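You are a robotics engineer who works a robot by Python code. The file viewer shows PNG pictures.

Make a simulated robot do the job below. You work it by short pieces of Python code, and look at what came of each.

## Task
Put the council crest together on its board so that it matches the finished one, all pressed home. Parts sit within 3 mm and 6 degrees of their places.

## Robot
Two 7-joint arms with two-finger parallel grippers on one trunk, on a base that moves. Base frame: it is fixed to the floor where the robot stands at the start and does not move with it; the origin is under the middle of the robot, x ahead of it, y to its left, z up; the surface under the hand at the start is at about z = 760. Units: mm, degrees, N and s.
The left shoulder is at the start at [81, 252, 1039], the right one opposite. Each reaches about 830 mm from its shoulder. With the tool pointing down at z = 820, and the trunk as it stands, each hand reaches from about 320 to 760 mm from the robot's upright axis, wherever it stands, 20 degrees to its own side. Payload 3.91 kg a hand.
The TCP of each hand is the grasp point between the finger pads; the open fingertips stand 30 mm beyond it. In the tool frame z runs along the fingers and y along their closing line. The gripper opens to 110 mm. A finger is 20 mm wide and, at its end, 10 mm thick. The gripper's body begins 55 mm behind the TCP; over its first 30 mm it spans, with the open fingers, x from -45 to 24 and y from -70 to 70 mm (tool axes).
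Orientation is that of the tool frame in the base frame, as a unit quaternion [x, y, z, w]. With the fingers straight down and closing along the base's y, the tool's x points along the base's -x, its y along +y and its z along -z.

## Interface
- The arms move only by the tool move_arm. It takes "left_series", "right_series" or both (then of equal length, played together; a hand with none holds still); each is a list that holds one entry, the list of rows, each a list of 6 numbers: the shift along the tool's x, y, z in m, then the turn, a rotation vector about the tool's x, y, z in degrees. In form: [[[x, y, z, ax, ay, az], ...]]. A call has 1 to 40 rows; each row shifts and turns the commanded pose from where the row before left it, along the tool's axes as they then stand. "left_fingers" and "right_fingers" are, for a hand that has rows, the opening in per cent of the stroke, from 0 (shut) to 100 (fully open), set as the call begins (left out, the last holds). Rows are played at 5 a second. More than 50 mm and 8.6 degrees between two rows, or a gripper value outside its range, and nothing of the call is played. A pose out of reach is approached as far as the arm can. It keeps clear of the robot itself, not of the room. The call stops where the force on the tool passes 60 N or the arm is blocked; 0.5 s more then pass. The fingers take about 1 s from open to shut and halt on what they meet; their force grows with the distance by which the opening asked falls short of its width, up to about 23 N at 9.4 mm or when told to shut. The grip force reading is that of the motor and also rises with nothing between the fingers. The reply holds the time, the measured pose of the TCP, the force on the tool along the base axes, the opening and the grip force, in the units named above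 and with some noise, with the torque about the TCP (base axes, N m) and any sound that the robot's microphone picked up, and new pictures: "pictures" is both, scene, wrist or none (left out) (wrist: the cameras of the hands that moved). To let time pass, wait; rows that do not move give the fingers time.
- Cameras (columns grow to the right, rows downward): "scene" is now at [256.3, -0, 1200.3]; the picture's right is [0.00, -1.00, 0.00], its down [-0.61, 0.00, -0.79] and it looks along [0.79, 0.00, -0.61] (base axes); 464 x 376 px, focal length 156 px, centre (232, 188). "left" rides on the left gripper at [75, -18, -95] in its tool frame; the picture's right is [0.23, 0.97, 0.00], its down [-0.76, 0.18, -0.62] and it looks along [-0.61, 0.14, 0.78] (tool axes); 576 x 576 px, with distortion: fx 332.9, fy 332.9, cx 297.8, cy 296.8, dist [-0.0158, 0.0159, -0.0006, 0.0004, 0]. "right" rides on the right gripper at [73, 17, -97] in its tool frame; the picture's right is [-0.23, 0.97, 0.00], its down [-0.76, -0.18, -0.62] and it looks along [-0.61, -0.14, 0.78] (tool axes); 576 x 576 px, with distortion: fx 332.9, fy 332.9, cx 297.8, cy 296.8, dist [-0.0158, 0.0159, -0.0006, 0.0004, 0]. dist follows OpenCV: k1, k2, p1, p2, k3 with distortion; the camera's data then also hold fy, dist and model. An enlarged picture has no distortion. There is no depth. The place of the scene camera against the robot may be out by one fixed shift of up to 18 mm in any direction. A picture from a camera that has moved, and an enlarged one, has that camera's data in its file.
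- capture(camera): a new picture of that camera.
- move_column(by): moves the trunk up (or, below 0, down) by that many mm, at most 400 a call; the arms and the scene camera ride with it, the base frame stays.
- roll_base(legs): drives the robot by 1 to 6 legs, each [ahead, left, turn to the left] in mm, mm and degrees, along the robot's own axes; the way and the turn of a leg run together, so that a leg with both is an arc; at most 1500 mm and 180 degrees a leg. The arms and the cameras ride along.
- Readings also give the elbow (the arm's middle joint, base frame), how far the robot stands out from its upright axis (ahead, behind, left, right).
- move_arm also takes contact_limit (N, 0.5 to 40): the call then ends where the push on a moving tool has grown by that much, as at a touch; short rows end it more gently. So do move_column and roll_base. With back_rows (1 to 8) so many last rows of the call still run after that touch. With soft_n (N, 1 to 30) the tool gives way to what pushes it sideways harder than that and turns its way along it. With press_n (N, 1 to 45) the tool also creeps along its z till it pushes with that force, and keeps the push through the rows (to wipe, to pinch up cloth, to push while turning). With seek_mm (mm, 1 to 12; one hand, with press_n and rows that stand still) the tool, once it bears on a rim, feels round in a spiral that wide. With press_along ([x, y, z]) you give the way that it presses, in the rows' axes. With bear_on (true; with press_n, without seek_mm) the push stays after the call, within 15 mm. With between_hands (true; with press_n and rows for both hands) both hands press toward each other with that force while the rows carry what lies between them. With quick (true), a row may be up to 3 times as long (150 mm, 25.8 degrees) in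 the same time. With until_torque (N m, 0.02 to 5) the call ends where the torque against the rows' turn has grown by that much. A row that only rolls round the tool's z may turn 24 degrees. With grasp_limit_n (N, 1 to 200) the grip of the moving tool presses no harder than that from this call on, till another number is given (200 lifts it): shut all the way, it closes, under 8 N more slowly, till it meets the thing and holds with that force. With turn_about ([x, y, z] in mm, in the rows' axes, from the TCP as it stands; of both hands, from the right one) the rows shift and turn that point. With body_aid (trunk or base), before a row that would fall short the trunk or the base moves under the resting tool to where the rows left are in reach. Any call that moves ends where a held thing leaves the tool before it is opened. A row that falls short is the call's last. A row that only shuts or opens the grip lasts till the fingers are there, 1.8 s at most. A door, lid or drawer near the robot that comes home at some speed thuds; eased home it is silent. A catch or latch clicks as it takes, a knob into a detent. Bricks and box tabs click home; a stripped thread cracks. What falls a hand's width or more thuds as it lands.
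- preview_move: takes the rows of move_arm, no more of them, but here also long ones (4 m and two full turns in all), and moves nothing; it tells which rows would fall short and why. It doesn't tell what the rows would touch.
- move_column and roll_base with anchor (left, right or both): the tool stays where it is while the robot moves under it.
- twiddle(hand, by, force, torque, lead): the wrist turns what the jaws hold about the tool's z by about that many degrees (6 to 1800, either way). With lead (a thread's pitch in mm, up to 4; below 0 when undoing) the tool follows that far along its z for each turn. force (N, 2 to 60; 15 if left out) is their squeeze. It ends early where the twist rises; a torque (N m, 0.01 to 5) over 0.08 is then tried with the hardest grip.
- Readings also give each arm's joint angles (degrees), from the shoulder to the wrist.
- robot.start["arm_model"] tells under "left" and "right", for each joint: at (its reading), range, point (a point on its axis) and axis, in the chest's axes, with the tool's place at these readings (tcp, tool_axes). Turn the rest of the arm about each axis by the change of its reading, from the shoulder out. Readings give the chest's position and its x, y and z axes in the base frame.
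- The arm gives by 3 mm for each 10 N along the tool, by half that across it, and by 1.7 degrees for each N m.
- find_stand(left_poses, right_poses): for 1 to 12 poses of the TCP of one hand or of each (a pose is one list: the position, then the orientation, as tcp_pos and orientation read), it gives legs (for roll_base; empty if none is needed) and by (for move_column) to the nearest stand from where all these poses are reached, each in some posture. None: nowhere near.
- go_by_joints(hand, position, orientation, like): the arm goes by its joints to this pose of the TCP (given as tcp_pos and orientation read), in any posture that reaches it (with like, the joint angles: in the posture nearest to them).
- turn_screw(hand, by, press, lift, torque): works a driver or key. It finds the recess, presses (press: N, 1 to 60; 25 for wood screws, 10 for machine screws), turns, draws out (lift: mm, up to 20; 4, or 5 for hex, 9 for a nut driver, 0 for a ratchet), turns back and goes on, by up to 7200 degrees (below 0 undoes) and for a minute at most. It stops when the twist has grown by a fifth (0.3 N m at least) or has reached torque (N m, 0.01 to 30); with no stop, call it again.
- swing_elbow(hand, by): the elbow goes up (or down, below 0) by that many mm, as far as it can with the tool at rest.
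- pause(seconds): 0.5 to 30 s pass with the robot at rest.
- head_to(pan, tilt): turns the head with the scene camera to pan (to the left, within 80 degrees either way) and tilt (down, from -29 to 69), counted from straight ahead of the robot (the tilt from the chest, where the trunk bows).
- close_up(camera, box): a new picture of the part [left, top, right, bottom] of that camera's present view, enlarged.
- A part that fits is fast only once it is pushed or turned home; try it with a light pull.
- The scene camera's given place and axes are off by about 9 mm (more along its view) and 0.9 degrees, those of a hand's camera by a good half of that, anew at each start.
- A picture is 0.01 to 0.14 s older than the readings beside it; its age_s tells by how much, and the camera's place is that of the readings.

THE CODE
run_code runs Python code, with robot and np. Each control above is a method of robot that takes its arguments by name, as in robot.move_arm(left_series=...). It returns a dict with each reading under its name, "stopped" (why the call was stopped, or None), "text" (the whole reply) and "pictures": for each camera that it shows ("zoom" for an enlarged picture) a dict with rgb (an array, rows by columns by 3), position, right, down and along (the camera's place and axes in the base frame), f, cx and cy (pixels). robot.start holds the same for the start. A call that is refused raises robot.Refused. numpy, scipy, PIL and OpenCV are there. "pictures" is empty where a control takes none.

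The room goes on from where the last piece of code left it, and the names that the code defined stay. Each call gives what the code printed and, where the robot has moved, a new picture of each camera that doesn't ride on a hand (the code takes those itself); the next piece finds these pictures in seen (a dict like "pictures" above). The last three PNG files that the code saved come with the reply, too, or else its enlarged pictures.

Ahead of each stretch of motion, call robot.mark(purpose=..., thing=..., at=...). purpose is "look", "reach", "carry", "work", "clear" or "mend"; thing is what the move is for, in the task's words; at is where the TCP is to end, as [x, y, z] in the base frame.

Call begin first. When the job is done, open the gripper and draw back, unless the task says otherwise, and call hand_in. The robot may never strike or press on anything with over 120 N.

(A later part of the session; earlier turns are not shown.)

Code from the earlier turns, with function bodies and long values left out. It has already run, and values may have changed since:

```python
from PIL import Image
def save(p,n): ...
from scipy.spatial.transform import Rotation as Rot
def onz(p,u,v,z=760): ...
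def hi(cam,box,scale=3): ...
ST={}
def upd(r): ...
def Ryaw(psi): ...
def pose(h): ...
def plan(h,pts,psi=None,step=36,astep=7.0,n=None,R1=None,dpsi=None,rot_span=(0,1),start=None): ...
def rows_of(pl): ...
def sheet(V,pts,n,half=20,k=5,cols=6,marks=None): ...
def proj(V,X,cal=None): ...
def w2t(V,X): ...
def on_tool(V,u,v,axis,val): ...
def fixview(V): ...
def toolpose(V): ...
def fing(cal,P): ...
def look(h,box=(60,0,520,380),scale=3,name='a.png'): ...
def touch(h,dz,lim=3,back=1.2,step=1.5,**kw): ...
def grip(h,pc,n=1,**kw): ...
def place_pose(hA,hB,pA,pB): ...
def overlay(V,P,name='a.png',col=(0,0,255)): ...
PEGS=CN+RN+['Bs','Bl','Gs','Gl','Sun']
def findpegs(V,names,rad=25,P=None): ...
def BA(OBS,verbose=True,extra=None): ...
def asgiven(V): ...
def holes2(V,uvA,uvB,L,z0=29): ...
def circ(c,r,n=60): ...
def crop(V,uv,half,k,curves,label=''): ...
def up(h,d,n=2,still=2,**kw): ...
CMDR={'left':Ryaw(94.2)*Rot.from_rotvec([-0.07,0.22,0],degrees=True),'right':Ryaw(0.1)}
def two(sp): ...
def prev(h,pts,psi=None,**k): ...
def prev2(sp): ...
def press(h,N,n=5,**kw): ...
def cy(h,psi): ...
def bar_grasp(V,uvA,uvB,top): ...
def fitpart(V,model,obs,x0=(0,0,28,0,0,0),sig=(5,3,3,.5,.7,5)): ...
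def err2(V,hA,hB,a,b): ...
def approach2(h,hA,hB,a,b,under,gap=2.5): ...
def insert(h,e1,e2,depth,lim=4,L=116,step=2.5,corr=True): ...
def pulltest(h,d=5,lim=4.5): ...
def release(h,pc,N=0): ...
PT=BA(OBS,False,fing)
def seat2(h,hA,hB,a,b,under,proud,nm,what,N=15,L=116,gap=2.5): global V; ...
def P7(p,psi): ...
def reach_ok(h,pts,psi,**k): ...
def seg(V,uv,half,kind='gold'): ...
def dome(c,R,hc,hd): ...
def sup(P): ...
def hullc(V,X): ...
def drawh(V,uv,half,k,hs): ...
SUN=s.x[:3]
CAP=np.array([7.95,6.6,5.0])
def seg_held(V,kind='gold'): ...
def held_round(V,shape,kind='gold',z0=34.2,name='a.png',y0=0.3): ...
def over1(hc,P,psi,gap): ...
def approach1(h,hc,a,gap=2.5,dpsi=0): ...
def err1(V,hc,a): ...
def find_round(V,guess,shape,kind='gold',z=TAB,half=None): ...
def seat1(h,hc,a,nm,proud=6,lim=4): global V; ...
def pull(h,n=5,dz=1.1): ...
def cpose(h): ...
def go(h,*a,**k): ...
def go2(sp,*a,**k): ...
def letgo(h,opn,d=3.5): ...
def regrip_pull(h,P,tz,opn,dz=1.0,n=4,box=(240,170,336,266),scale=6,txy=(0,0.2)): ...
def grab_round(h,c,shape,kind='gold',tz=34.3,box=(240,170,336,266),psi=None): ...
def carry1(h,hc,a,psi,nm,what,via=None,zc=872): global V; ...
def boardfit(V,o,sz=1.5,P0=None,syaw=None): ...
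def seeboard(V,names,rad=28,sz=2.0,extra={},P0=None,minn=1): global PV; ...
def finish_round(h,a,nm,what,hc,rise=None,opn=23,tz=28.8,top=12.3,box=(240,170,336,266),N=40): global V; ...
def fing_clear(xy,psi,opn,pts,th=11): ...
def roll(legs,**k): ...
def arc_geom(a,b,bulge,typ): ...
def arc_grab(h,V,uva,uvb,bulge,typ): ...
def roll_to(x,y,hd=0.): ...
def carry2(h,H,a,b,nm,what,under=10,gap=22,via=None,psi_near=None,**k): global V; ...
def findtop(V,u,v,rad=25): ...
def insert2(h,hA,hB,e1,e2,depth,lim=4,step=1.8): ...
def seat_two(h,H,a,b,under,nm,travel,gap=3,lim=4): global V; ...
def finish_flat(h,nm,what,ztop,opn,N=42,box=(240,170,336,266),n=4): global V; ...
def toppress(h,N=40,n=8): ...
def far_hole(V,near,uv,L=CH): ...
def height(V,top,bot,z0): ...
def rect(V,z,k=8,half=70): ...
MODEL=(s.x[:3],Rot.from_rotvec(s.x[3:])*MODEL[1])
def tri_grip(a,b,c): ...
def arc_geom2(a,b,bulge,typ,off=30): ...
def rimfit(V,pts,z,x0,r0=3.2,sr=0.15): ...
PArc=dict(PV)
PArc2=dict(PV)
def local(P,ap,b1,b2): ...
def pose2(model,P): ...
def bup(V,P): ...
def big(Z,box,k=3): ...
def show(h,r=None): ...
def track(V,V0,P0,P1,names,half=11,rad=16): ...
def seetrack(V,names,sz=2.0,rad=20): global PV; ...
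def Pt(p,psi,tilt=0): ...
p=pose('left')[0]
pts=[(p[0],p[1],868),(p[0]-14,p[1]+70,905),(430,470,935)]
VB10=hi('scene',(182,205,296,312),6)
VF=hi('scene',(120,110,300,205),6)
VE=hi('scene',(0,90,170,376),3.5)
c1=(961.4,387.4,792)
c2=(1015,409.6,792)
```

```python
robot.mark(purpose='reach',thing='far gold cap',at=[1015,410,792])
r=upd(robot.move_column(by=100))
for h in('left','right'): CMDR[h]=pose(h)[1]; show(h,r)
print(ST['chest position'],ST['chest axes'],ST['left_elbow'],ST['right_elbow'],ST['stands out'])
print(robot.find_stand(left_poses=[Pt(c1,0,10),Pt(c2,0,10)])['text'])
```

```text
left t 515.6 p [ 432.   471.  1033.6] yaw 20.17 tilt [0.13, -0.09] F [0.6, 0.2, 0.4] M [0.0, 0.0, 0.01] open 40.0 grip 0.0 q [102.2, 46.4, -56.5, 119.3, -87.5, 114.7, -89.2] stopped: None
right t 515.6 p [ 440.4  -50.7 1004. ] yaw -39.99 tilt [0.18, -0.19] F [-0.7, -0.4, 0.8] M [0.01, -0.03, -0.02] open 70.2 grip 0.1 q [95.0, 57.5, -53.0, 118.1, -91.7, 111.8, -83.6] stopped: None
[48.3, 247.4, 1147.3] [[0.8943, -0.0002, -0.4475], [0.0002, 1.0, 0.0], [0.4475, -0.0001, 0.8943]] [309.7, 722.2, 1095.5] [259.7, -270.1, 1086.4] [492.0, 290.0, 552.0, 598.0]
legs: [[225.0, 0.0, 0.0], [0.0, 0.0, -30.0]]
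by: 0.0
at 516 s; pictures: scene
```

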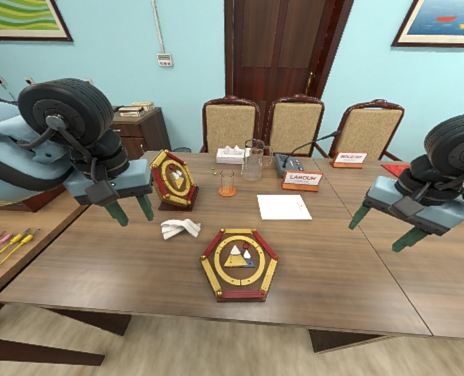

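```python
def Rt(psi,t): return Ryaw(psi)*Rot.from_euler('y',-t,degrees=True)
def emu(h,base,p,psi,t):
    bx,by,bh=ST['robot x, y, heading']; R=Rot.from_euler('z',bh-base[2],degrees=True)
    q=R.apply(np.array(p,float)-[base[0],base[1],0])+[bx,by,0]
    pl=plan(h,[q+[-30,0,70],q],R1=R*Rt(psi,t),start=cpose(h))
    return robot.preview_move(**{h+'_series':[rows_of(pl)]})['text'][:150]
for base in((225,248,-30),(205,248,-30),(185,248,-30),(205,248,-22),(205,210,-22)):
    for t in (0,10,15,20):
        print(base,t,emu('left',base,c2,-5,t))
H6=np.array([MODEL[1].apply([135*np.cos(a),135*np.sin(a),z])+MODEL[0] for a in np.radians(np.arange(30,390,60)) for z in(-17.6,22)]); print(H6.round())
```

```text
(225, 248, -30) 0 every row is in reach
(225, 248, -30) 10 every row is in reach
(225, 248, -30) 15 every row is in reach
(225, 248, -30) 20 every row is in reach
(205, 248, -30) 0 left hand would fall short: row 17 (row 17: joint 7 at its end (1 is at the shoulder); short by 8.0 mm and 0.0 degrees; the last pose is in reach with
(205, 248, -30) 10 every row is in reach
(205, 248, -30) 15 every row is in reach
(205, 248, -30) 20 every row is in reach
(185, 248, -30) 0 left hand would fall short: row 15, 16, 17 (row 15: joint 7 at its end (1 is at the shoulder); short by 12.0 mm and 0.0 degrees; the last pose is in r
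(185, 248, -30) 10 every row is in reach
(185, 248, -30) 15 every row is in reach
(185, 248, -30) 20 every row is in reach
(205, 248, -22) 0 left hand would fall short: row 13, 14, 15 (row 13: joint 7 at its end (1 is at the shoulder); short by 23.0 mm and 0.0 degrees; the last pose is in r
(205, 248, -22) 10 every row is in reach
(205, 248, -22) 15 every row is in reach
(205, 248, -22) 20 every row is in reach
(205, 210, -22) 0 left hand would fall short: row 14, 15, 16 (row 14: joint 7 at its end (1 is at the shoulder); short by 27.0 mm and 0.0 degrees; the last pose is in r
(205, 210, -22) 10 every row is in reach
(205, 210, -22) 15 every row is in reach
(205, 210, -22) 20 every row is in reach
[[682. 594. 973.]
 [683. 559. 992.]
 [615. 538. 871.]
 [615. 503. 889.]
 [682. 483. 767.]
 [683. 448. 786.]
 [817. 484. 767.]
 [818. 449. 786.]
 [885. 540. 869.]
 [885. 505. 888.]
 [817. 595. 973.]
 [818. 560. 991.]]
at 516 s; pictures: scene
```

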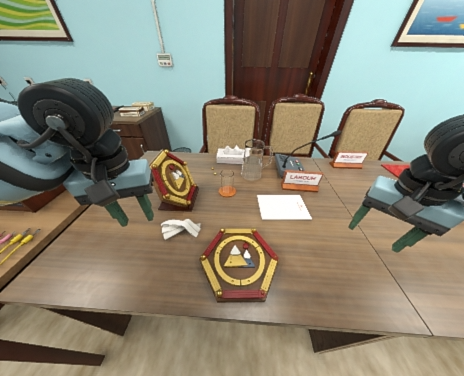

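```python
r=roll_to(218,240,-30); print(r['text'][:300]); print(ST['left_elbow'])
for t in (0,5,10):
    pl=plan('left',[np.array(c2)+[-30,0,70],c2],R1=Rt(-5,t),start=cpose('left')); print(t,robot.preview_move(left_series=[rows_of(pl)])['text'][:200])
```

```text
left t 517.9 p [ 700.6  221.3 1034.6] yaw -9.64 tilt [0.11, -0.01] F [0.2, -0.6, 0.1] M [0.0, -0.02, -0.01] open 40.0 grip 0.0 q [102.3, 46.4, -56.5, 119.4, -87.4, 114.7, -89.2] stopped: None
right t 517.9 p [ 449.4 -236.5 1004.2] yaw -69.64 tilt [0.19, -0.13] F [0.5, -0.2, 0.1] M [0.05, 0.01, 0.0] open 70.2 grip 0.1 q [95.2, 57.5, -53.0, 118.1, -91.6, 111.9, -83.5] stopped: None
[220.0, 239.3, -29.9] [256.9, 217.1, 1146.6]
time_s: 517.9
left_tcp_pos: [700.6, 221.3, 1034.6]
left_orientation: [0.084, 0.996, -0.001, 0.0]
left_contact_force: [0.2, -0.6, 0.1]
left_moment: [0.0, -0.02, -0.01]
left_opening: 40.0
left_gripper_force: 0.0
left_joint angles: [102.3, 46.4, -56.5, 119.4, -87.4, 114.7, -89.2]
left_elbow: [720.8, 49
[720.8, 498.3, 1095.0]
0 every row is in reach
5 every row is in reach
10 every row is in reach
at 518 s; pictures: scene
```

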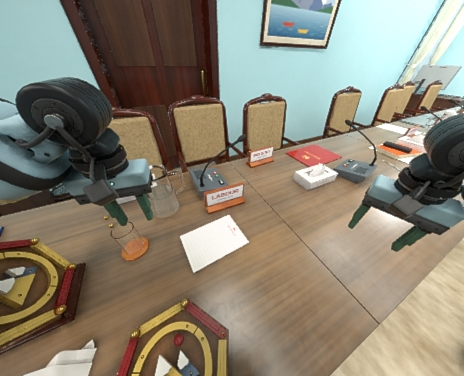

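```python
prev('left',[(860,238,1042),(960,300,1030),(1008,400,965),(1023,410,790)],-10)
pts=[(860,238,1042),(958,300,1028),(1003,398,965),(1010,408,915)]
if reach_ok('left',pts,-10): go('left',pts,-10,fingers=26,still=1)
def mclear(p):
    q=MODEL[1].inv().apply(np.array(p)-MODEL[0]); n=np.array([[np.cos(a),np.sin(a)] for a in np.radians(np.arange(0,360,60))])
    return round(float(np.hypot(max((n@q[:2]).max()-117,0),max(q[2]-22,-17.6-q[2],0))))
print(ST['left_elbow'],mclear(ST['left_elbow']))
V=look('left',(0,0,576,400),2.4); print(proj(V,np.array([c2[0],c2[1],763])),proj(V,np.array([c1[0],c1[1],763])))
```

```text
left hand would fall short: row 18 (row 18: joint 7 at its end (1 is at the shoulder); short by 16.0 mm and 0.0 degrees; another posture of the arm reaches the last pose; with body_aid the robot looks for a place from which the rows are in reach)
left t 521.4 p [1009.3  408.9  913.6] yaw -10.10 tilt [0.24, 0.09] F [0.8, -0.7, 0.1] M [-0.02, -0.01, 0.01] open 28.0 grip 0.1 q [108.4, 50.0, -79.1, 46.2, -96.8, 89.6, -164.6] stopped: None
[719.5, 513.3, 1108.4] 125
[729.5 394.6] [656.7 176.4]
at 521 s; pictures: scene, a.png
```

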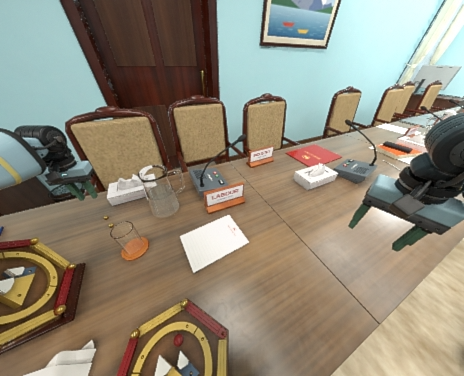

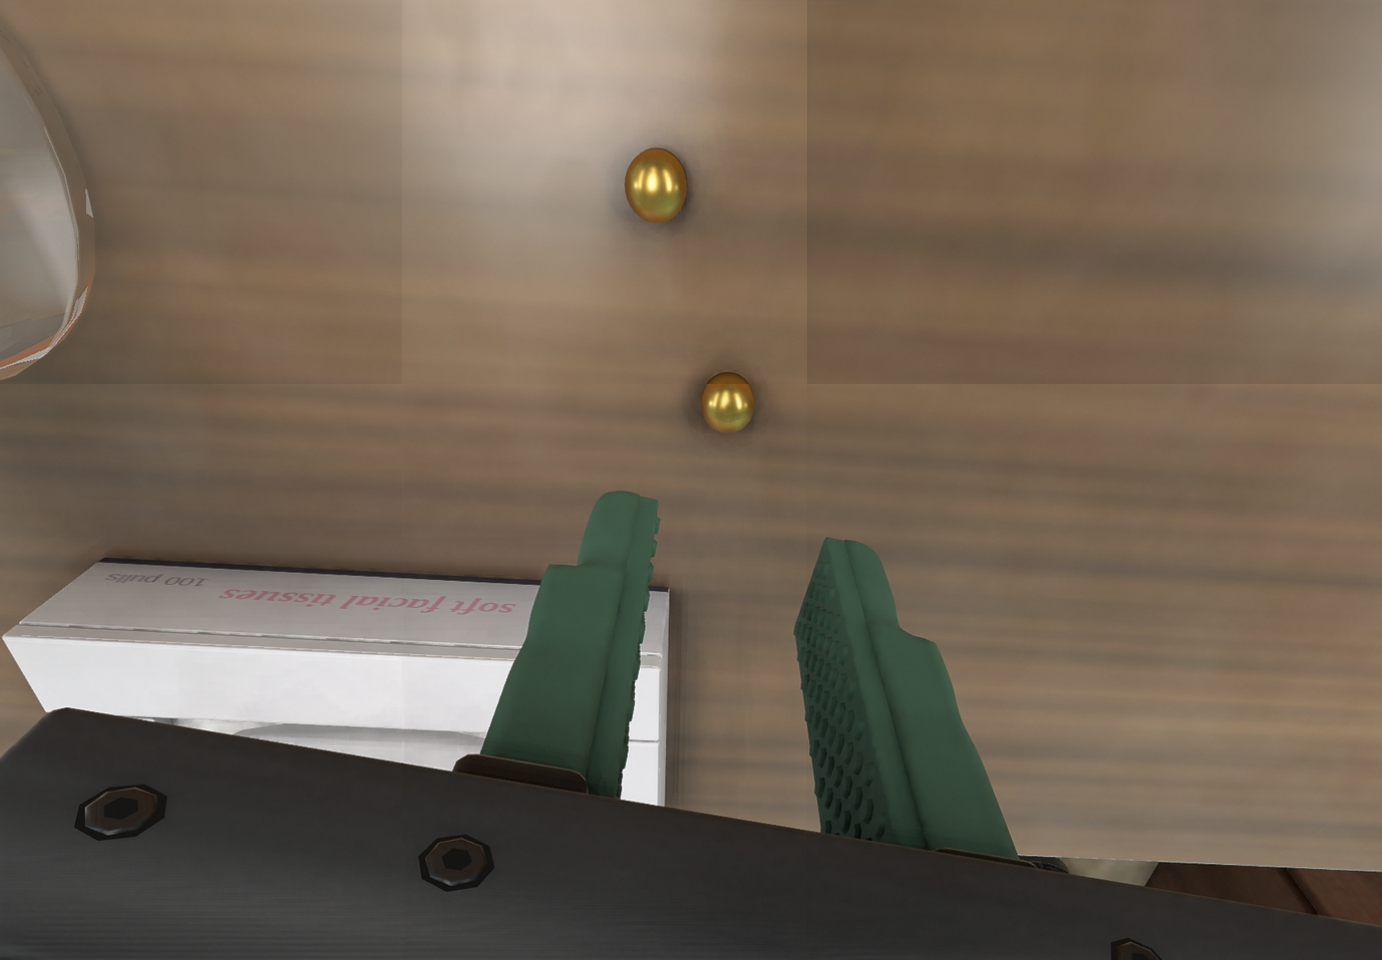

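```python
VFar=V
cA=find_round(V,c2,CAP); cB=find_round(V,c1,CAP)
r=upd(robot.swing_elbow(hand='left',by=55)); show('left',r); print(ST['left_elbow'],mclear(ST['left_elbow']))
pts=[(cA[0],cA[1],880),(cA[0],cA[1],838)]
if reach_ok('left',pts+[(cA[0],cA[1],791)],22,rot_span=(0,0.5)):
    go('left',pts,22,still=2,step=24); print(ST['left_elbow'],mclear(ST['left_elbow']))
    V=look('left',(254,150,350,246),6); c=find_round(V,cA,CAP)
```

```text
found [1017.8  409.   756.8] rms 0.74
found [963.5 387.2 757.8] rms 0.21
left t 523.2 p [1009.1  409.   913.5] yaw -10.10 tilt [0.24, 0.09] F [-0.9, 0.3, -0.2] M [-0.01, 0.01, 0.01] open 28.0 grip 0.1 q [127.1, 47.3, -125.0, 46.2, -65.2, 76.0, -166.7] stopped: None
[721.1, 504.4, 1164.6] 181
left t 525.0 p [1017.7  407.7  838.8] yaw 22.26 tilt [0.02, -0.11] F [0.6, 0.4, -0.3] M [0.02, 0.01, 0.0] open 28.0 grip 0.1 q [114.2, 42.0, -120.0, 33.9, -64.0, 71.5, -139.9] stopped: None
[728.4, 471.7, 1115.9] 152
found [1017.3  409.8  756.2] rms 0.73
at 525 s; pictures: scene, a.png, c.png
```

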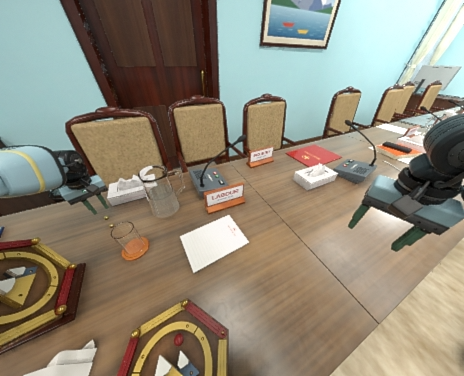

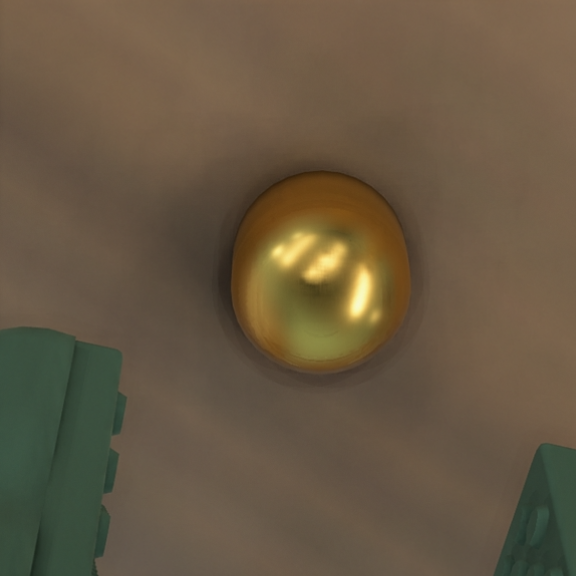

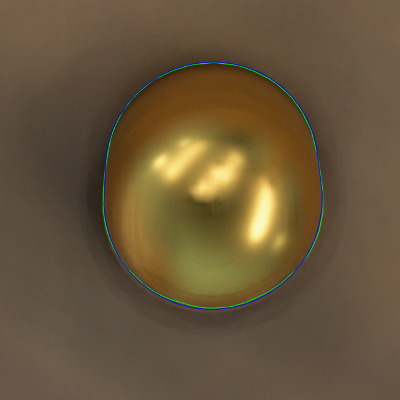

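```python
if reach_ok('left',[(c[0],c[1],c[2]+34.8)],None):
    hc=grab_round('left',c,CAP,tz=34.8); print(ST['left_elbow'],mclear(ST['left_elbow']))
```

```text
left t 526.6 p [1015.6  408.7  791.2] yaw 22.15 tilt [0.02, -0.11] F [0.2, -0.3, -0.4] M [-0.01, -0.02, -0.02] open 28.0 grip 0.1 q [106.1, 37.3, -117.2, 23.4, -61.7, 69.5, -145.1] stopped: None
left t 527.2 p [1015.7  408.9  791.2] yaw 22.15 tilt [0.02, -0.11] F [0.4, -0.9, 0.0] M [-0.02, -0.02, 0.0] open 14.8 grip 23.1 q [106.1, 37.3, -117.2, 23.5, -61.7, 69.5, -145.1] stopped: None
held at [-0.7  0.1 34.3] rms 0.72
[727.4, 450.2, 1076.1] 138
at 527 s; pictures: scene, b.png
```

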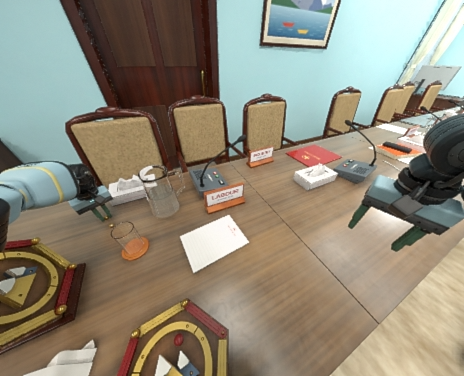

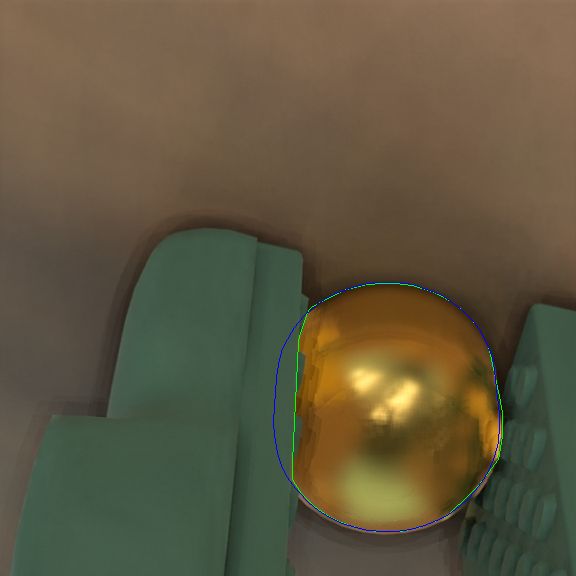

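```python
robot.mark(purpose='carry',thing='gold cap',at=[PT['Cf'][0],PT['Cf'][1],820])
pts=[(1013,407,860),(1000,398,935),(965,370,985)]
if reach_ok('left',pts,15):
    go('left',pts,15); print(ST['left_elbow'],mclear(ST['left_elbow']))
    roll_to(-5,215,-30); print(ST['left_elbow'],mclear(ST['left_elbow']))
    g=over1(hc,PT['Cf'],3,22); print(g)
    pts=[(600,225,935),(g[0]+12,g[1]+10,g[2]+18),g]
    print(reach_ok('left',pts+[g-[0,0,30]],3))
```

```text
left t 529.3 p [967.7 371.8 985.2] yaw 15.06 tilt [-0.11, -0.02] F [0.7, 0.7, -0.6] M [-0.02, 0.01, 0.04] open 14.7 grip 22.7 q [137.4, 52.0, -121.3, 64.3, -72.1, 82.8, -127.4] stopped: None
[704.0, 534.9, 1204.6] 214
left t 531.4 p [738.6 342.7 984.8] yaw 14.59 tilt [0.0, 0.0] F [0.4, 0.2, -0.2] M [-0.03, 0.02, 0.01] open 14.7 grip 23.3 q [137.4, 51.9, -121.3, 64.3, -72.1, 82.8, -127.5] stopped: None
right t 531.4 p [ 216.2 -261.4 1006.8] yaw -70.05 tilt [0.22, -0.29] F [0.1, -0.9, 0.5] M [0.0, -0.01, 0.02] open 70.2 grip 0.2 q [95.1, 57.5, -53.0, 118.1, -91.7, 111.8, -83.5] stopped: None
[-13.0, 218.5, -30.3] [26.9, 194.9, 1149.2]
[481.5, 507.3, 1205.2] 295
[472.9 124.7 848.4]
True
at 531 s; pictures: scene
```

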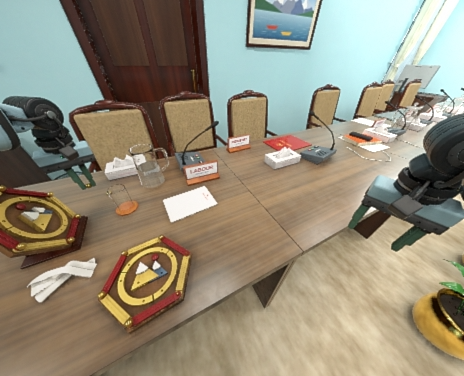

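```python
PT.update({k:(PArc[k]+PArc2[k])/2 for k in PEGS})
g=over1(hc,PT['Cf'],3,22); print(g)
pts=[(600,225,935),(g[0]+12,g[1]+10,g[2]+18),g]
go('left',pts,3,still=1); print(ST['left_elbow'])
VG=look('left',(240,170,336,266),6,None); hc=held_round(VG,CAP,z0=34.5,name='c.png',y0=0.2)
V=look('left',(0,0,576,400),2.4); overlay(V,{k:PT[k] for k in PEGS})
```

```text
[472.7 120.1 847.5]
left t 535.1 p [475.9 121.5 847.6] yaw 2.98 tilt [0.11, 0.23] F [-0.3, 0.1, -1.6] M [0.01, -0.01, -0.01] open 14.7 grip 23.6 q [127.5, 32.6, -122.5, 107.2, -88.3, 62.0, -75.2] stopped: None
[501.8, 392.8, 1180.7]
held at [ 39.6  -7.2 -33.9] rms 27.4
Cd (np.float64(1203.4), np.float64(922.6)); Ce (np.float64(842.1), np.float64(864.6)); Cf (np.float64(726.9), np.float64(494.8)); Ra (np.float64(1347.9), np.float64(219.2)); Rd (np.float64(1259.9), np.float64(794.4)); Re (np.float64(928.8), np.float64(732.5)); Rf (np.float64(901.9), np.float64(585.6)); Bs (np.float64(1135.3), np.float64(474.7)); Bl (np.float64(1128.5), np.float64(592.5)); Gl (np.float64(1262.8), np.float64(679.4)); Sun (np.float64(1034.8), np.float64(705.4));
at 535 s; pictures: scene, c.png, a.png
```

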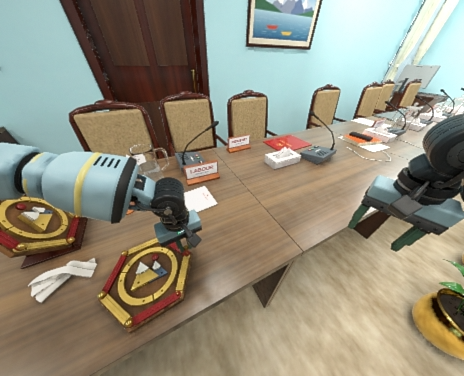

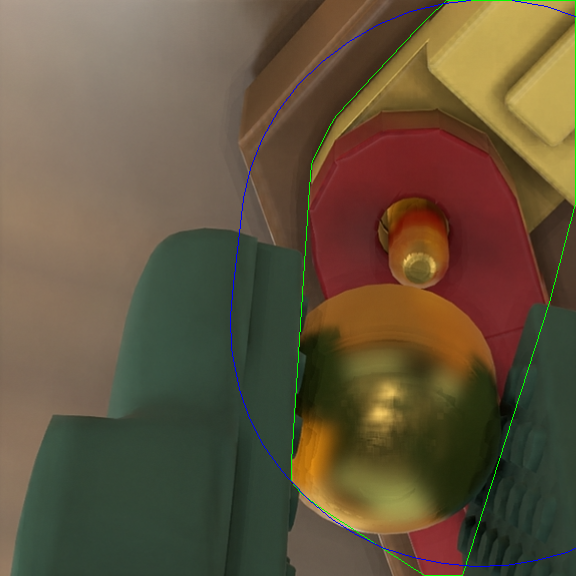

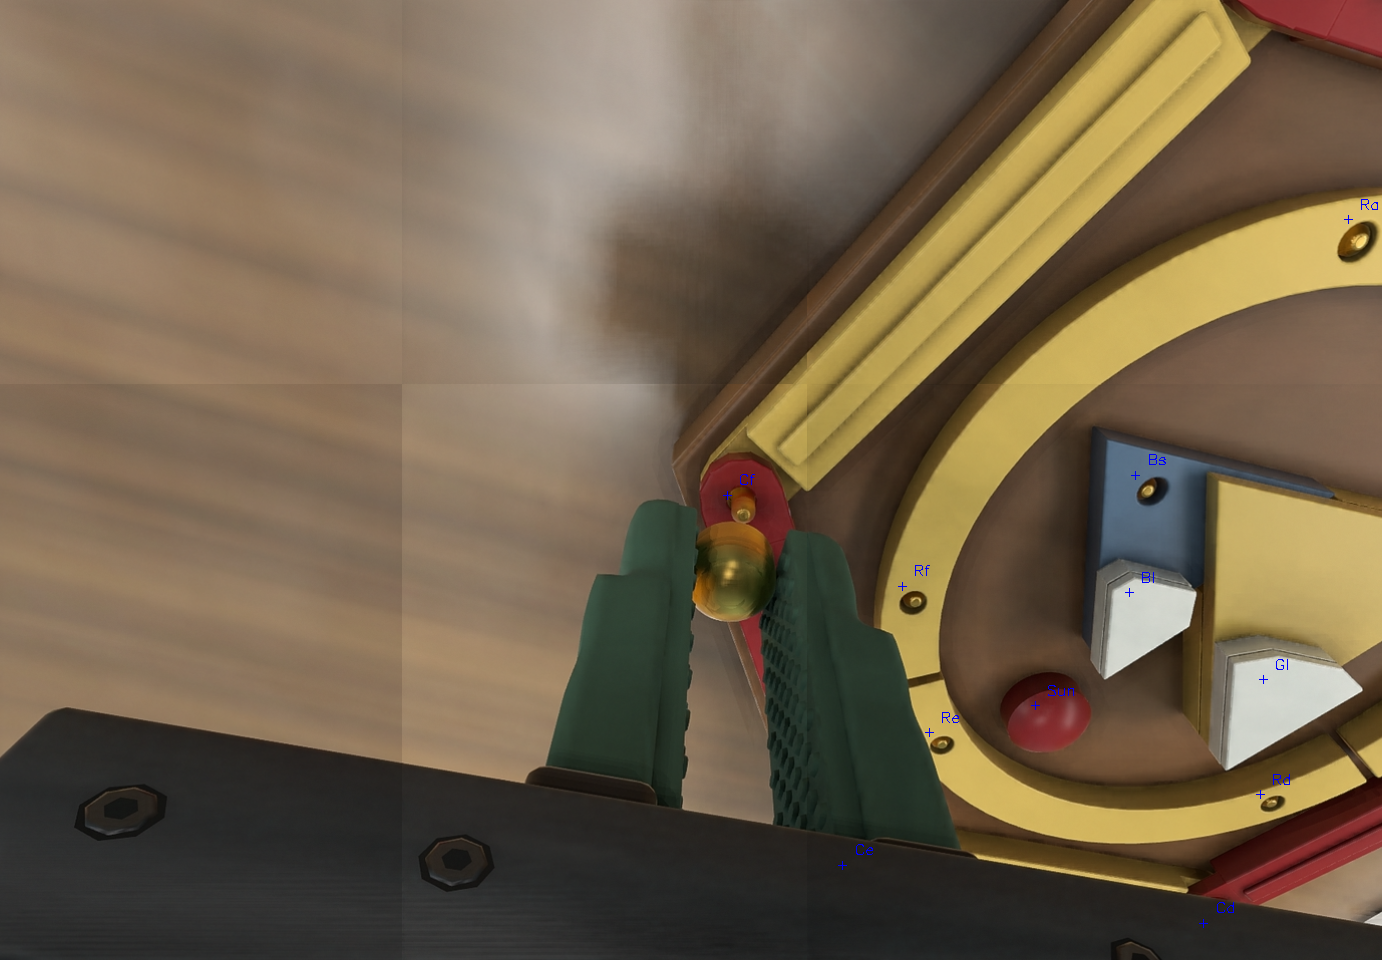

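```python
hc=np.array([-0.7,0.1,34.3])
o=dict(Cf=(742.5,514),Rf=(915.5,601),Re=(943,742.5),Bs=(1149,491),Ra=(1360,241),Rd=(1274,801))
sheet(V,o,'b.png',half=16,k=7,cols=6)
PV=boardfit(V,o,sz=2,P0=PT); err1(V,hc,'Cf'); print(on_tool(VG,419,269,2,w2t(V,PV['Cf'])[2]),w2t(V,PV['Cf']))
```

```text
board shift [2.13, 4.5, 0.55, 0.03, 0.1, 0.56] res {'Cf': [1.5, 0.6], 'Rf': [0.9, -0.4], 'Re': [-0.1, 1.3], 'Bs': [-0.7, -0.6], 'Ra': [-0.3, -1.5], 'Rd': [-1.1, 1.3]}
peg tip minus hole mouth (tool): [-0.1  3.2 21.6]
[-1.   3.2 55.9] [-0.8  3.3 55.9]
at 535 s; pictures: b.png
```

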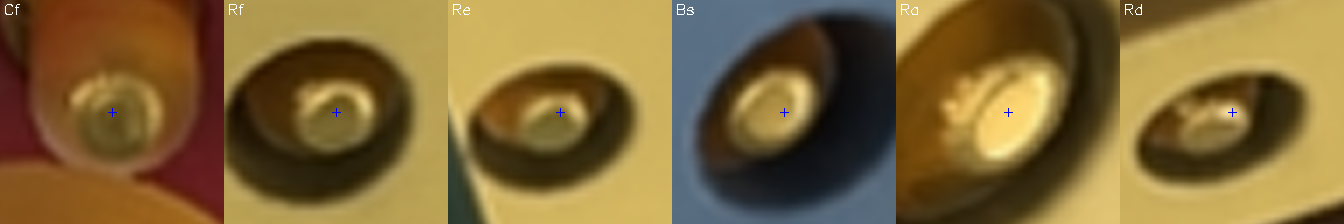

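```python
o=dict(Cf=(742.7,515.3),Rf=(915.3,602.2),Re=(941.9,744.2),Bs=(1147.1,491),Ra=(1360.2,241.6),Rd=(1271.5,803.0))
PV=boardfit(V,o,sz=2,P0=PV); e=err1(V,hc,'Cf'); print(on_tool(VG,419,269,2,w2t(V,PV['Cf'])[2]),w2t(V,PV['Cf']))
REF=(V,dict(PV)); RN=['Rf','Re','Bs','Ra','Rd']
approach1('left',hc,'Cf',3)
V=look('left',(0,0,576,400),2.4); seetrack(V,RN,rad=26); e=err1(V,hc,'Cf')
if np.hypot(*e[:2])<2.5:
    insert('left',e,e,e[2]+9,lim=3,L=0,step=1.5)
    V=look('left',(0,0,576,400),2.4); seetrack(V,RN,sz=3,rad=26); e=err1(V,hc,'Cf')
ZC1=look('left',(250,175,346,271),6,'b.png')
```

```text
board shift [0.2, -0.2, 0.25, -0.03, 0.06, -0.1] res {'Cf': [0.3, -0.0], 'Rf': [0.1, -0.7], 'Re': [-0.1, 0.4], 'Bs': [0.5, 0.6], 'Ra': [-0.6, -0.5], 'Rd': [-0.0, 0.4]}
peg tip minus hole mouth (tool): [-0.2  3.  21.3]
[-0.8  3.1 55.6] [-0.9  3.1 55.6]
left t 536.7 p [474.8 122.5 829. ] yaw 2.98 tilt [0.11, 0.12] F [-0.3, 1.0, -0.2] M [0.0, -0.06, -0.04] open 14.7 grip 23.5 q [126.4, 31.8, -124.4, 106.5, -89.7, 59.7, -74.7] stopped: None
board shift [-0.7, -0.8, -0.37, 0.01, -0.02, 0.06] res {'Rf': [-0.0, 0.1], 'Re': [-0.4, -0.1], 'Bs': [0.2, 0.2], 'Rd': [0.1, -0.3]}
peg tip minus hole mouth (tool): [-0.4  1.1  3.1]
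left t 539.3 p [475.1 124.3 820. ] yaw 2.98 tilt [-0.0, 0.11] F [0.5, 1.2, -1.1] M [0.01, -0.04, -0.01] open 14.7 grip 22.6 q [125.2, 31.6, -124.7, 106.0, -90.8, 59.0, -74.4] stopped: stopped in row 10 (left hand): the force on the tool changed by as much as was asked; the commanded pose now lies on the row's line, as far along as the tool got
   HEARD snap
   sank 9.0
board shift [0.25, 0.72, 0.82, 0.02, -0.01, -0.08] res {'Rf': [-0.2, 0.0], 'Bs': [0.2, 0.1], 'Rd': [-0.1, -0.2]}
peg tip minus hole mouth (tool): [-0.1 -0.  -6.7]
at 539 s; pictures: scene, a.png, b.png
```

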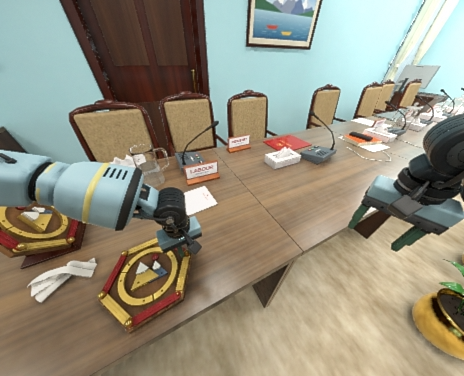

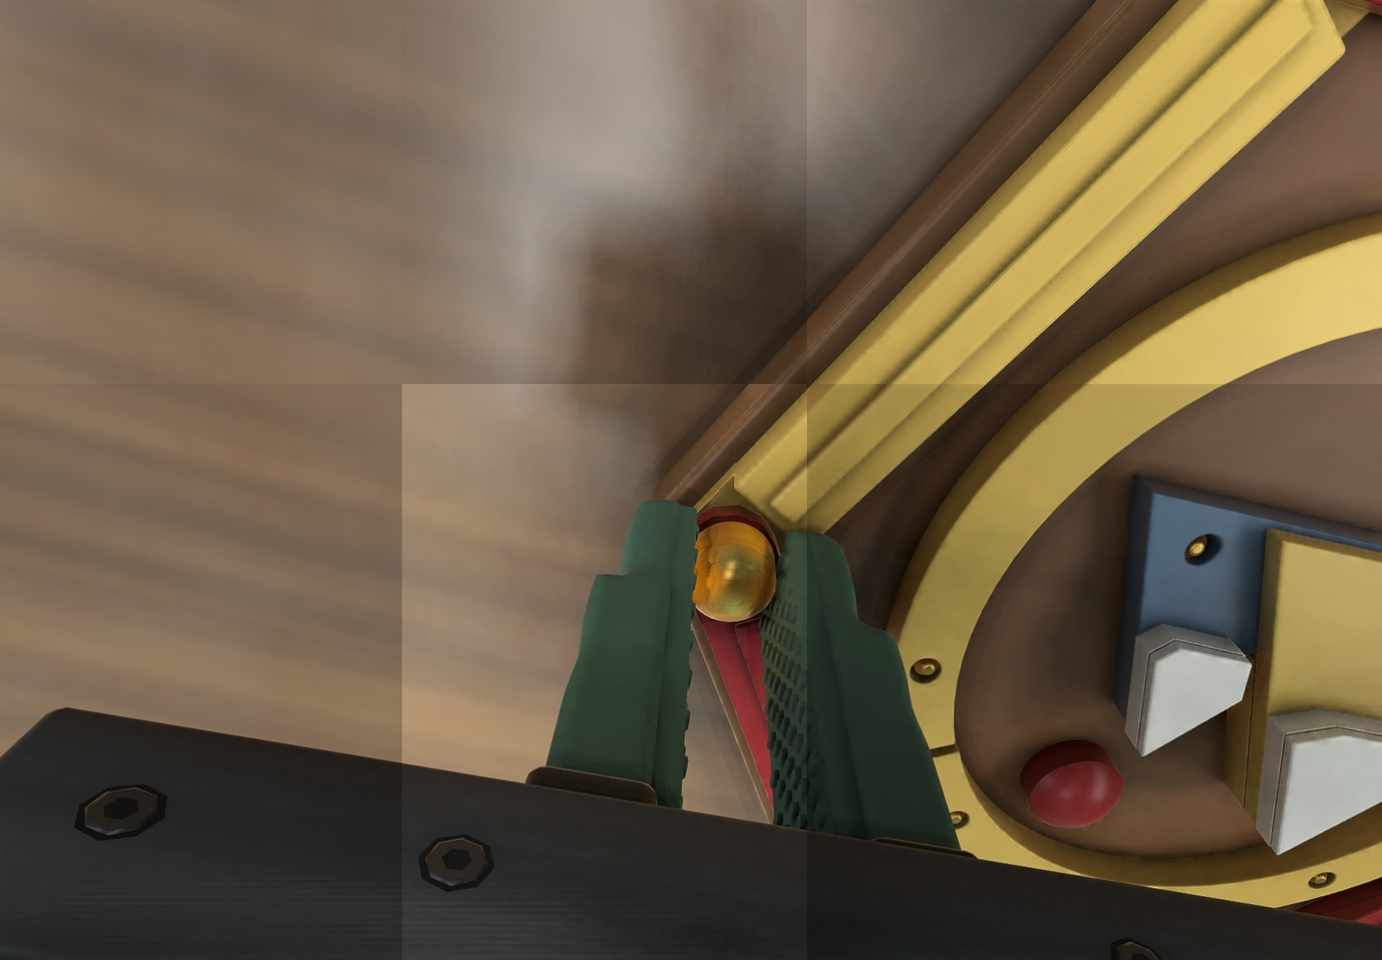

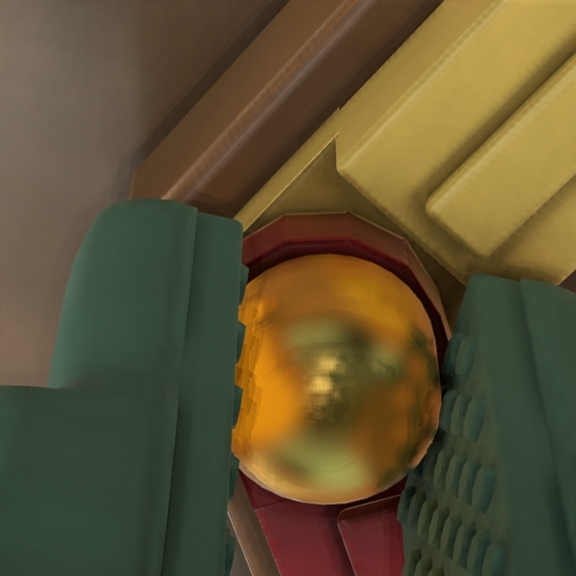

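```python
robot.mark(purpose='work',thing='press the gold cap home and pull lightly',at=pose('left')[0].tolist())
r=press('left',11,4); F=ST['left_contact_force'][2]
V=look('left',(0,0,576,400),2.4); seetrack(V,RN,sz=3,rad=26); e=err1(V,hc,'Cf')
r=up('left',(F+2.2)/2.4,4,4)
V=look('left',(0,0,576,400),2.4); seetrack(V,RN,sz=3,rad=26); e=err1(V,hc,'Cf')
ZC2=look('left',(250,175,346,271),6,None); Image.fromarray(np.hstack([ZC1['rgb'],ZC2['rgb']])).save('b.png')
```

```text
left t 540.2 p [475.2 124.3 819.8] yaw 3.21 tilt [0.0, -0.11] F [-0.7, 3.9, 10.9] M [0.15, 0.01, 0.01] open 14.7 grip 23.3 q [125.1, 31.5, -124.6, 105.7, -90.8, 59.1, -74.5] stopped: None
board shift [-0.17, -0.0, -0.04, 0.02, -0.02, 0.2] res {'Rf': [-0.3, -0.0], 'Bs': [0.3, 0.2], 'Rd': [-0.1, -0.3]}
peg tip minus hole mouth (tool): [-0.1 -0.1 -6.8]
left t 542.3 p [474.6 124.1 819.8] yaw 2.98 tilt [0.22, 0.23] F [0.3, 0.1, -0.1] M [0.0, 0.02, 0.0] open 14.7 grip 23.5 q [125.2, 31.8, -124.4, 106.0, -90.7, 59.2, -74.6] stopped: None
   HEARD pop
   mean F [-0.1, -0.03, -0.03]
board shift [-0.34, -0.19, -1.66, -0.02, 0.01, -0.2] res {'Rf': [0.0, -0.2], 'Bs': [-0.1, 0.1], 'Rd': [0.2, 0.2]}
peg tip minus hole mouth (tool): [-0.2  0.1 -5.2]
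at 542 s; pictures: scene, a.png, b.png
```

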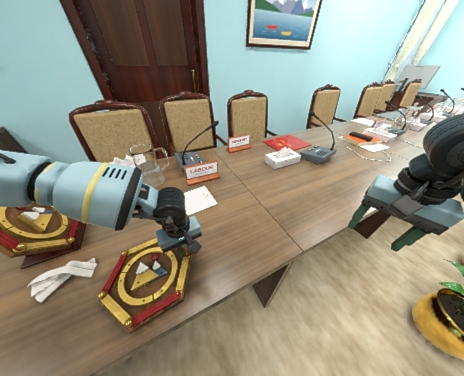

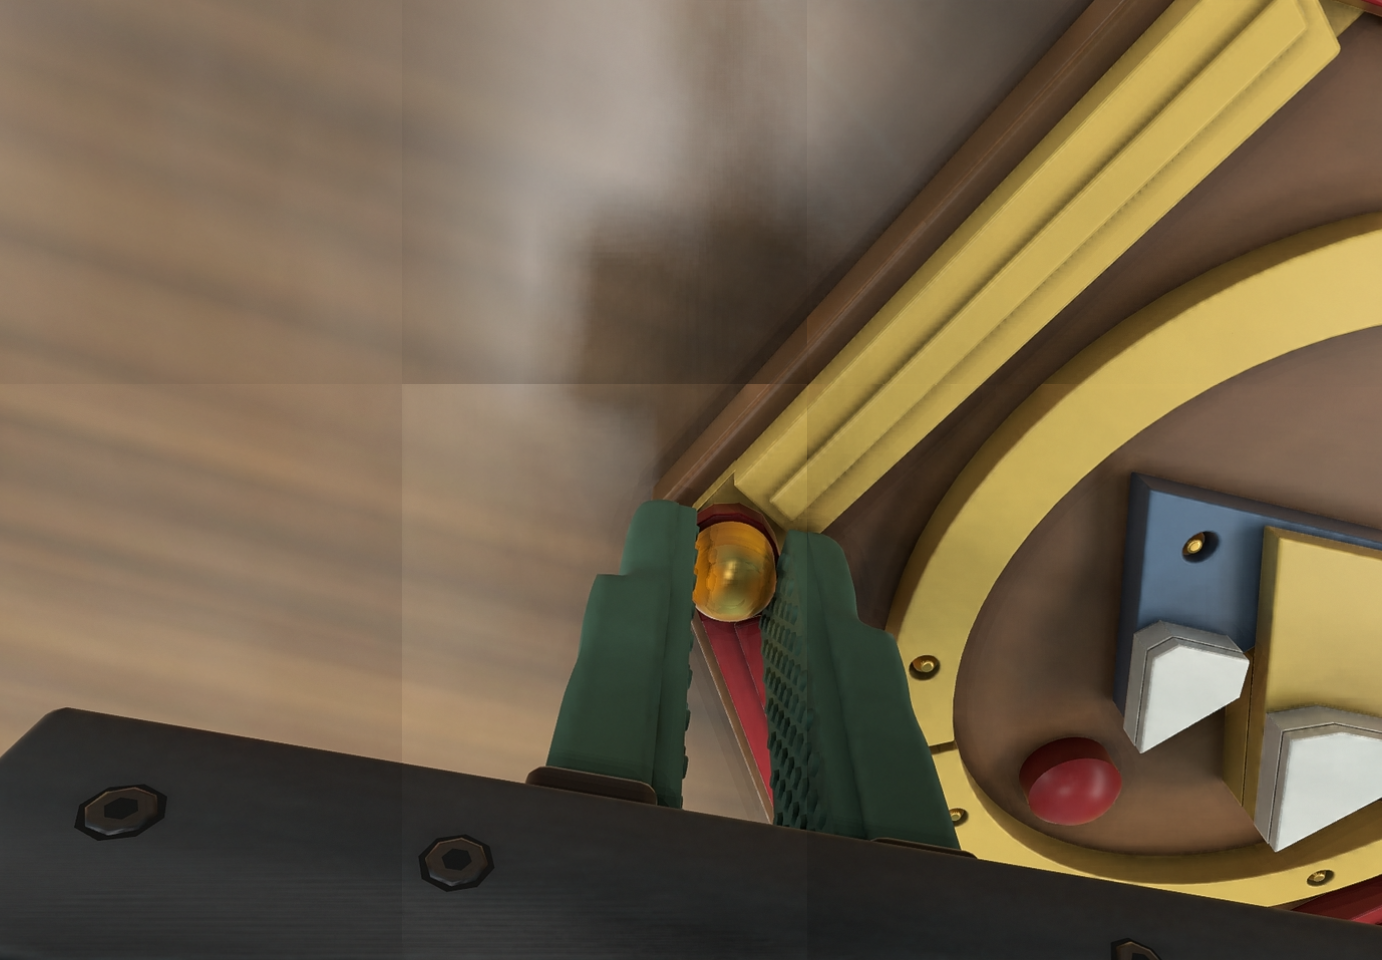

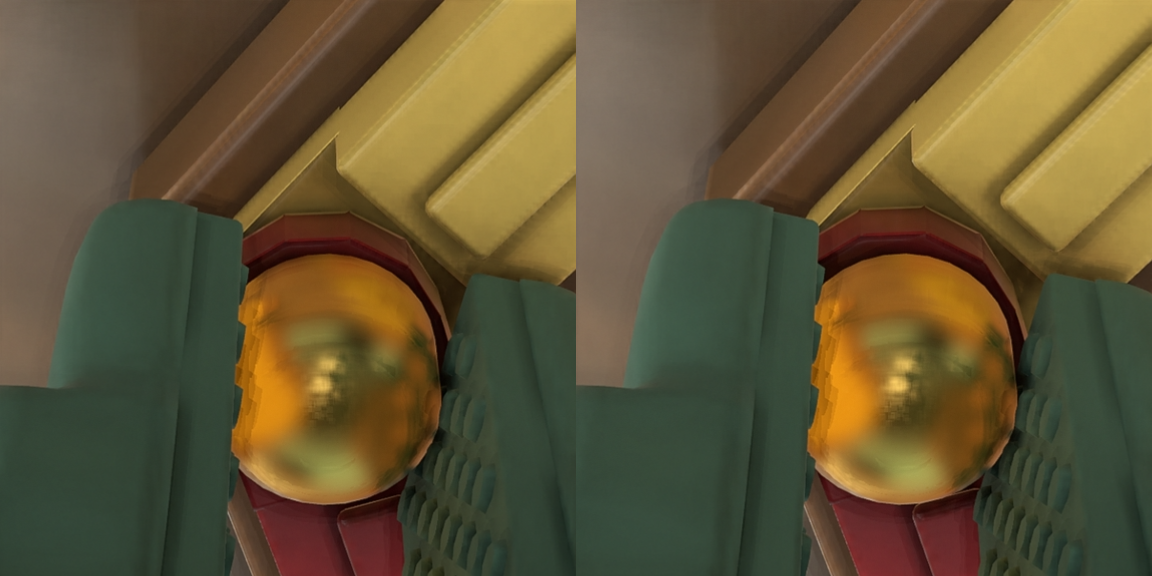

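```python
robot.mark(purpose='mend',thing='gold cap: lift clear and press home again',at=(pose('left')[0]-[0,0,1.6]).tolist())
up('left',8.5,2,1)
V=look('left',(0,0,576,400),2.4); seetrack(V,RN,sz=3,rad=26); e=err1(V,hc,'Cf')
insert('left',e,e,e[2]+9,lim=3,L=0,step=1.5)
r=press('left',18,5); F=ST['left_contact_force'][2]
V=look('left',(0,0,576,400),2.4); seetrack(V,RN,sz=3,rad=26); e=err1(V,hc,'Cf')
robot.mark(purpose='work',thing='light pull on the gold cap',at=pose('left')[0].tolist())
r=up('left',(F-1.5)/2.9,4,3)
```

```text
left t 543.1 p [475.9 122.5 829.3] yaw 2.98 tilt [0.23, 0.12] F [-0.1, -0.4, 0.0] M [-0.01, -0.02, 0.04] open 14.7 grip 22.8 q [126.0, 32.0, -123.9, 106.5, -90.0, 60.0, -74.7] stopped: None
   mean F [-0.1, -0.03, -0.03]
board shift [1.54, -0.86, 1.21, -0.02, -0.01, 0.05] res {'Rf': [0.1, -0.1], 'Re': [-0.3, -0.3], 'Bs': [-0.1, 0.3], 'Rd': [0.2, 0.0]}
peg tip minus hole mouth (tool): [-0.5  0.8  3.1]
left t 545.6 p [474.8 123.3 821. ] yaw 2.98 tilt [0.0, -0.11] F [-0.1, -0.1, -0.5] M [0.05, -0.06, 0.03] open 14.7 grip 22.9 q [124.9, 31.8, -124.3, 105.9, -91.0, 59.4, -74.4] stopped: stopped in row 10 (left hand): the force on the tool changed by as much as was asked; the commanded pose now lies on the row's line, as far along as the tool got
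   HEARD snap
   sank 8.3
left t 546.9 p [474.7 123.3 821. ] yaw 3.21 tilt [0.0, 0.0] F [-2.2, 3.4, 19.9] M [0.19, -0.01, 0.01] open 14.7 grip 23.3 q [124.7, 31.8, -124.1, 105.7, -91.2, 59.5, -74.5] stopped: None
board shift [-1.79, 0.07, 1.76, 0.02, -0.02, 0.1] res {'Rf': [-0.2, 0.0], 'Bs': [0.2, 0.2], 'Rd': [-0.1, -0.3]}
peg tip minus hole mouth (tool): [ 0.  -0.1 -6.9]
left t 548.3 p [474.8 123.2 821. ] yaw 3.21 tilt [0.0, 0.0] F [-0.8, -0.9, 2.0] M [0.1, -0.11, 0.02] open 14.7 grip 23.4 q [124.7, 31.8, -124.0, 105.9, -91.2, 59.7, -74.4] stopped: None
   mean F [-0.79, -0.17, 2.0]
at 548 s; pictures: scene, a.png
```

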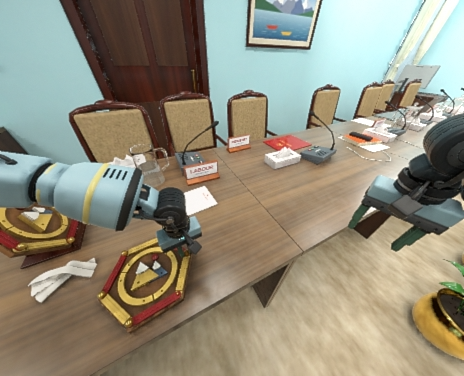

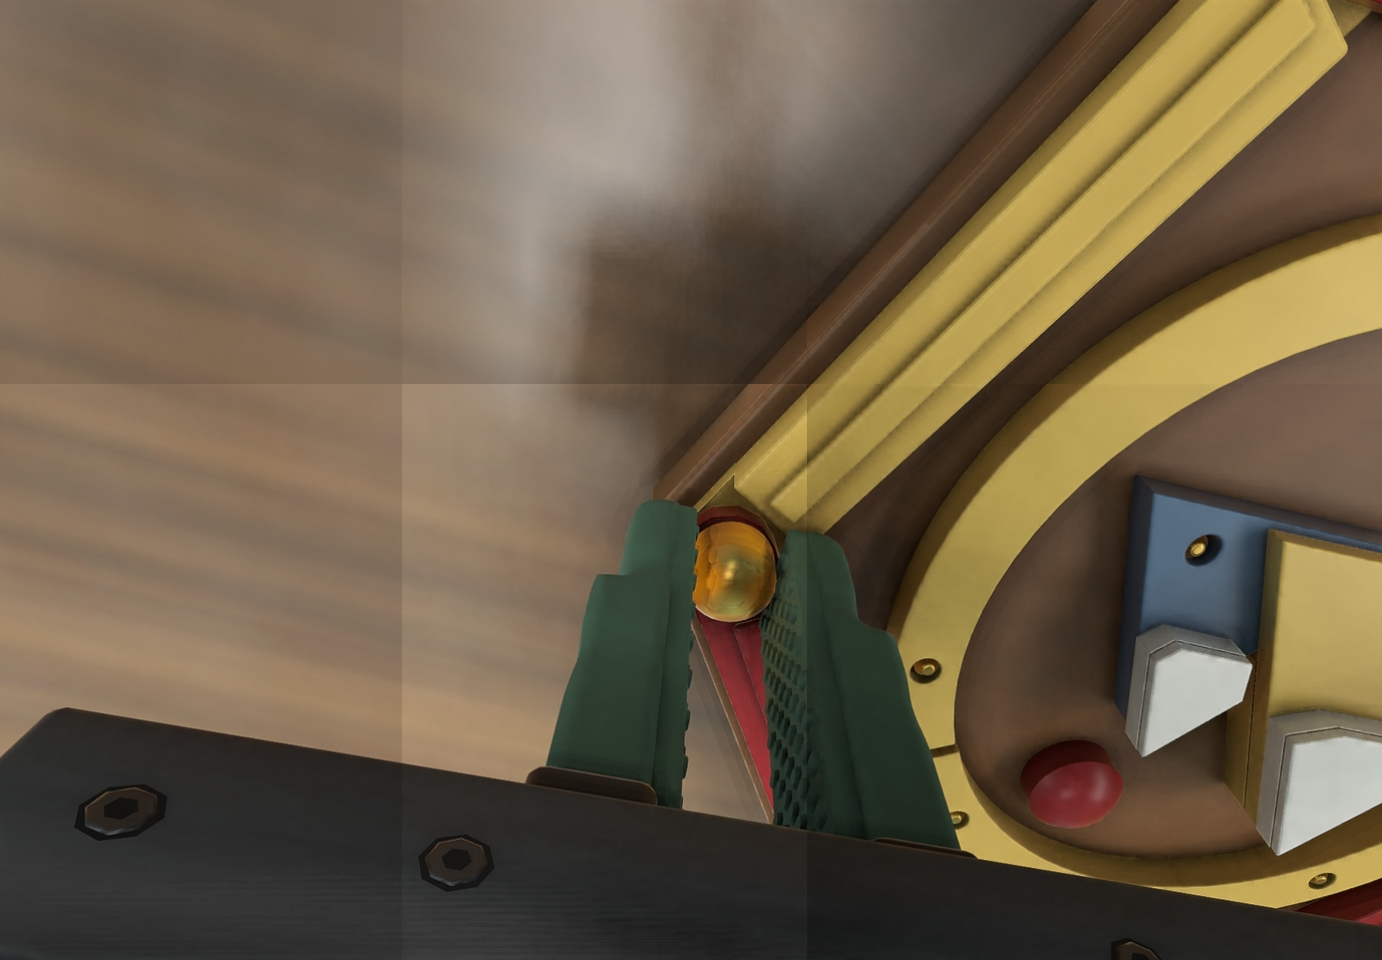

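```python
r=up('left',1.5,3,4); F=ST['left_mean force'][2]
V=look('left',(0,0,576,400),2.4); seetrack(V,RN,sz=3,rad=26); e=err1(V,hc,'Cf')
if F<-1.3 and e[2]<-6.3 and not r.get('heard'):
    print('HELD')
    robot.mark(purpose='clear',thing='gold cap',at=[560,200,960])
    letgo('left',22,1.0)
    ZC3=look('left',(250,175,346,271),6,'b.png')
```

```text
left t 549.8 p [474.8 123.2 821. ] yaw 3.21 tilt [0.0, 0.0] F [-0.3, -1.3, -0.3] M [0.09, -0.06, 0.02] open 14.7 grip 22.7 q [124.7, 31.8, -124.0, 105.9, -91.2, 59.7, -74.4] stopped: None
   mean F [-0.09, -0.56, -0.42]
board shift [0.17, -0.06, -0.28, -0.0, -0.01, 0.04] res {'Rf': [-0.1, -0.1], 'Bs': [0.1, 0.2], 'Rd': [0.0, -0.1]}
peg tip minus hole mouth (tool): [-0.1 -0.  -6.6]
at 550 s; pictures: scene, a.png
```

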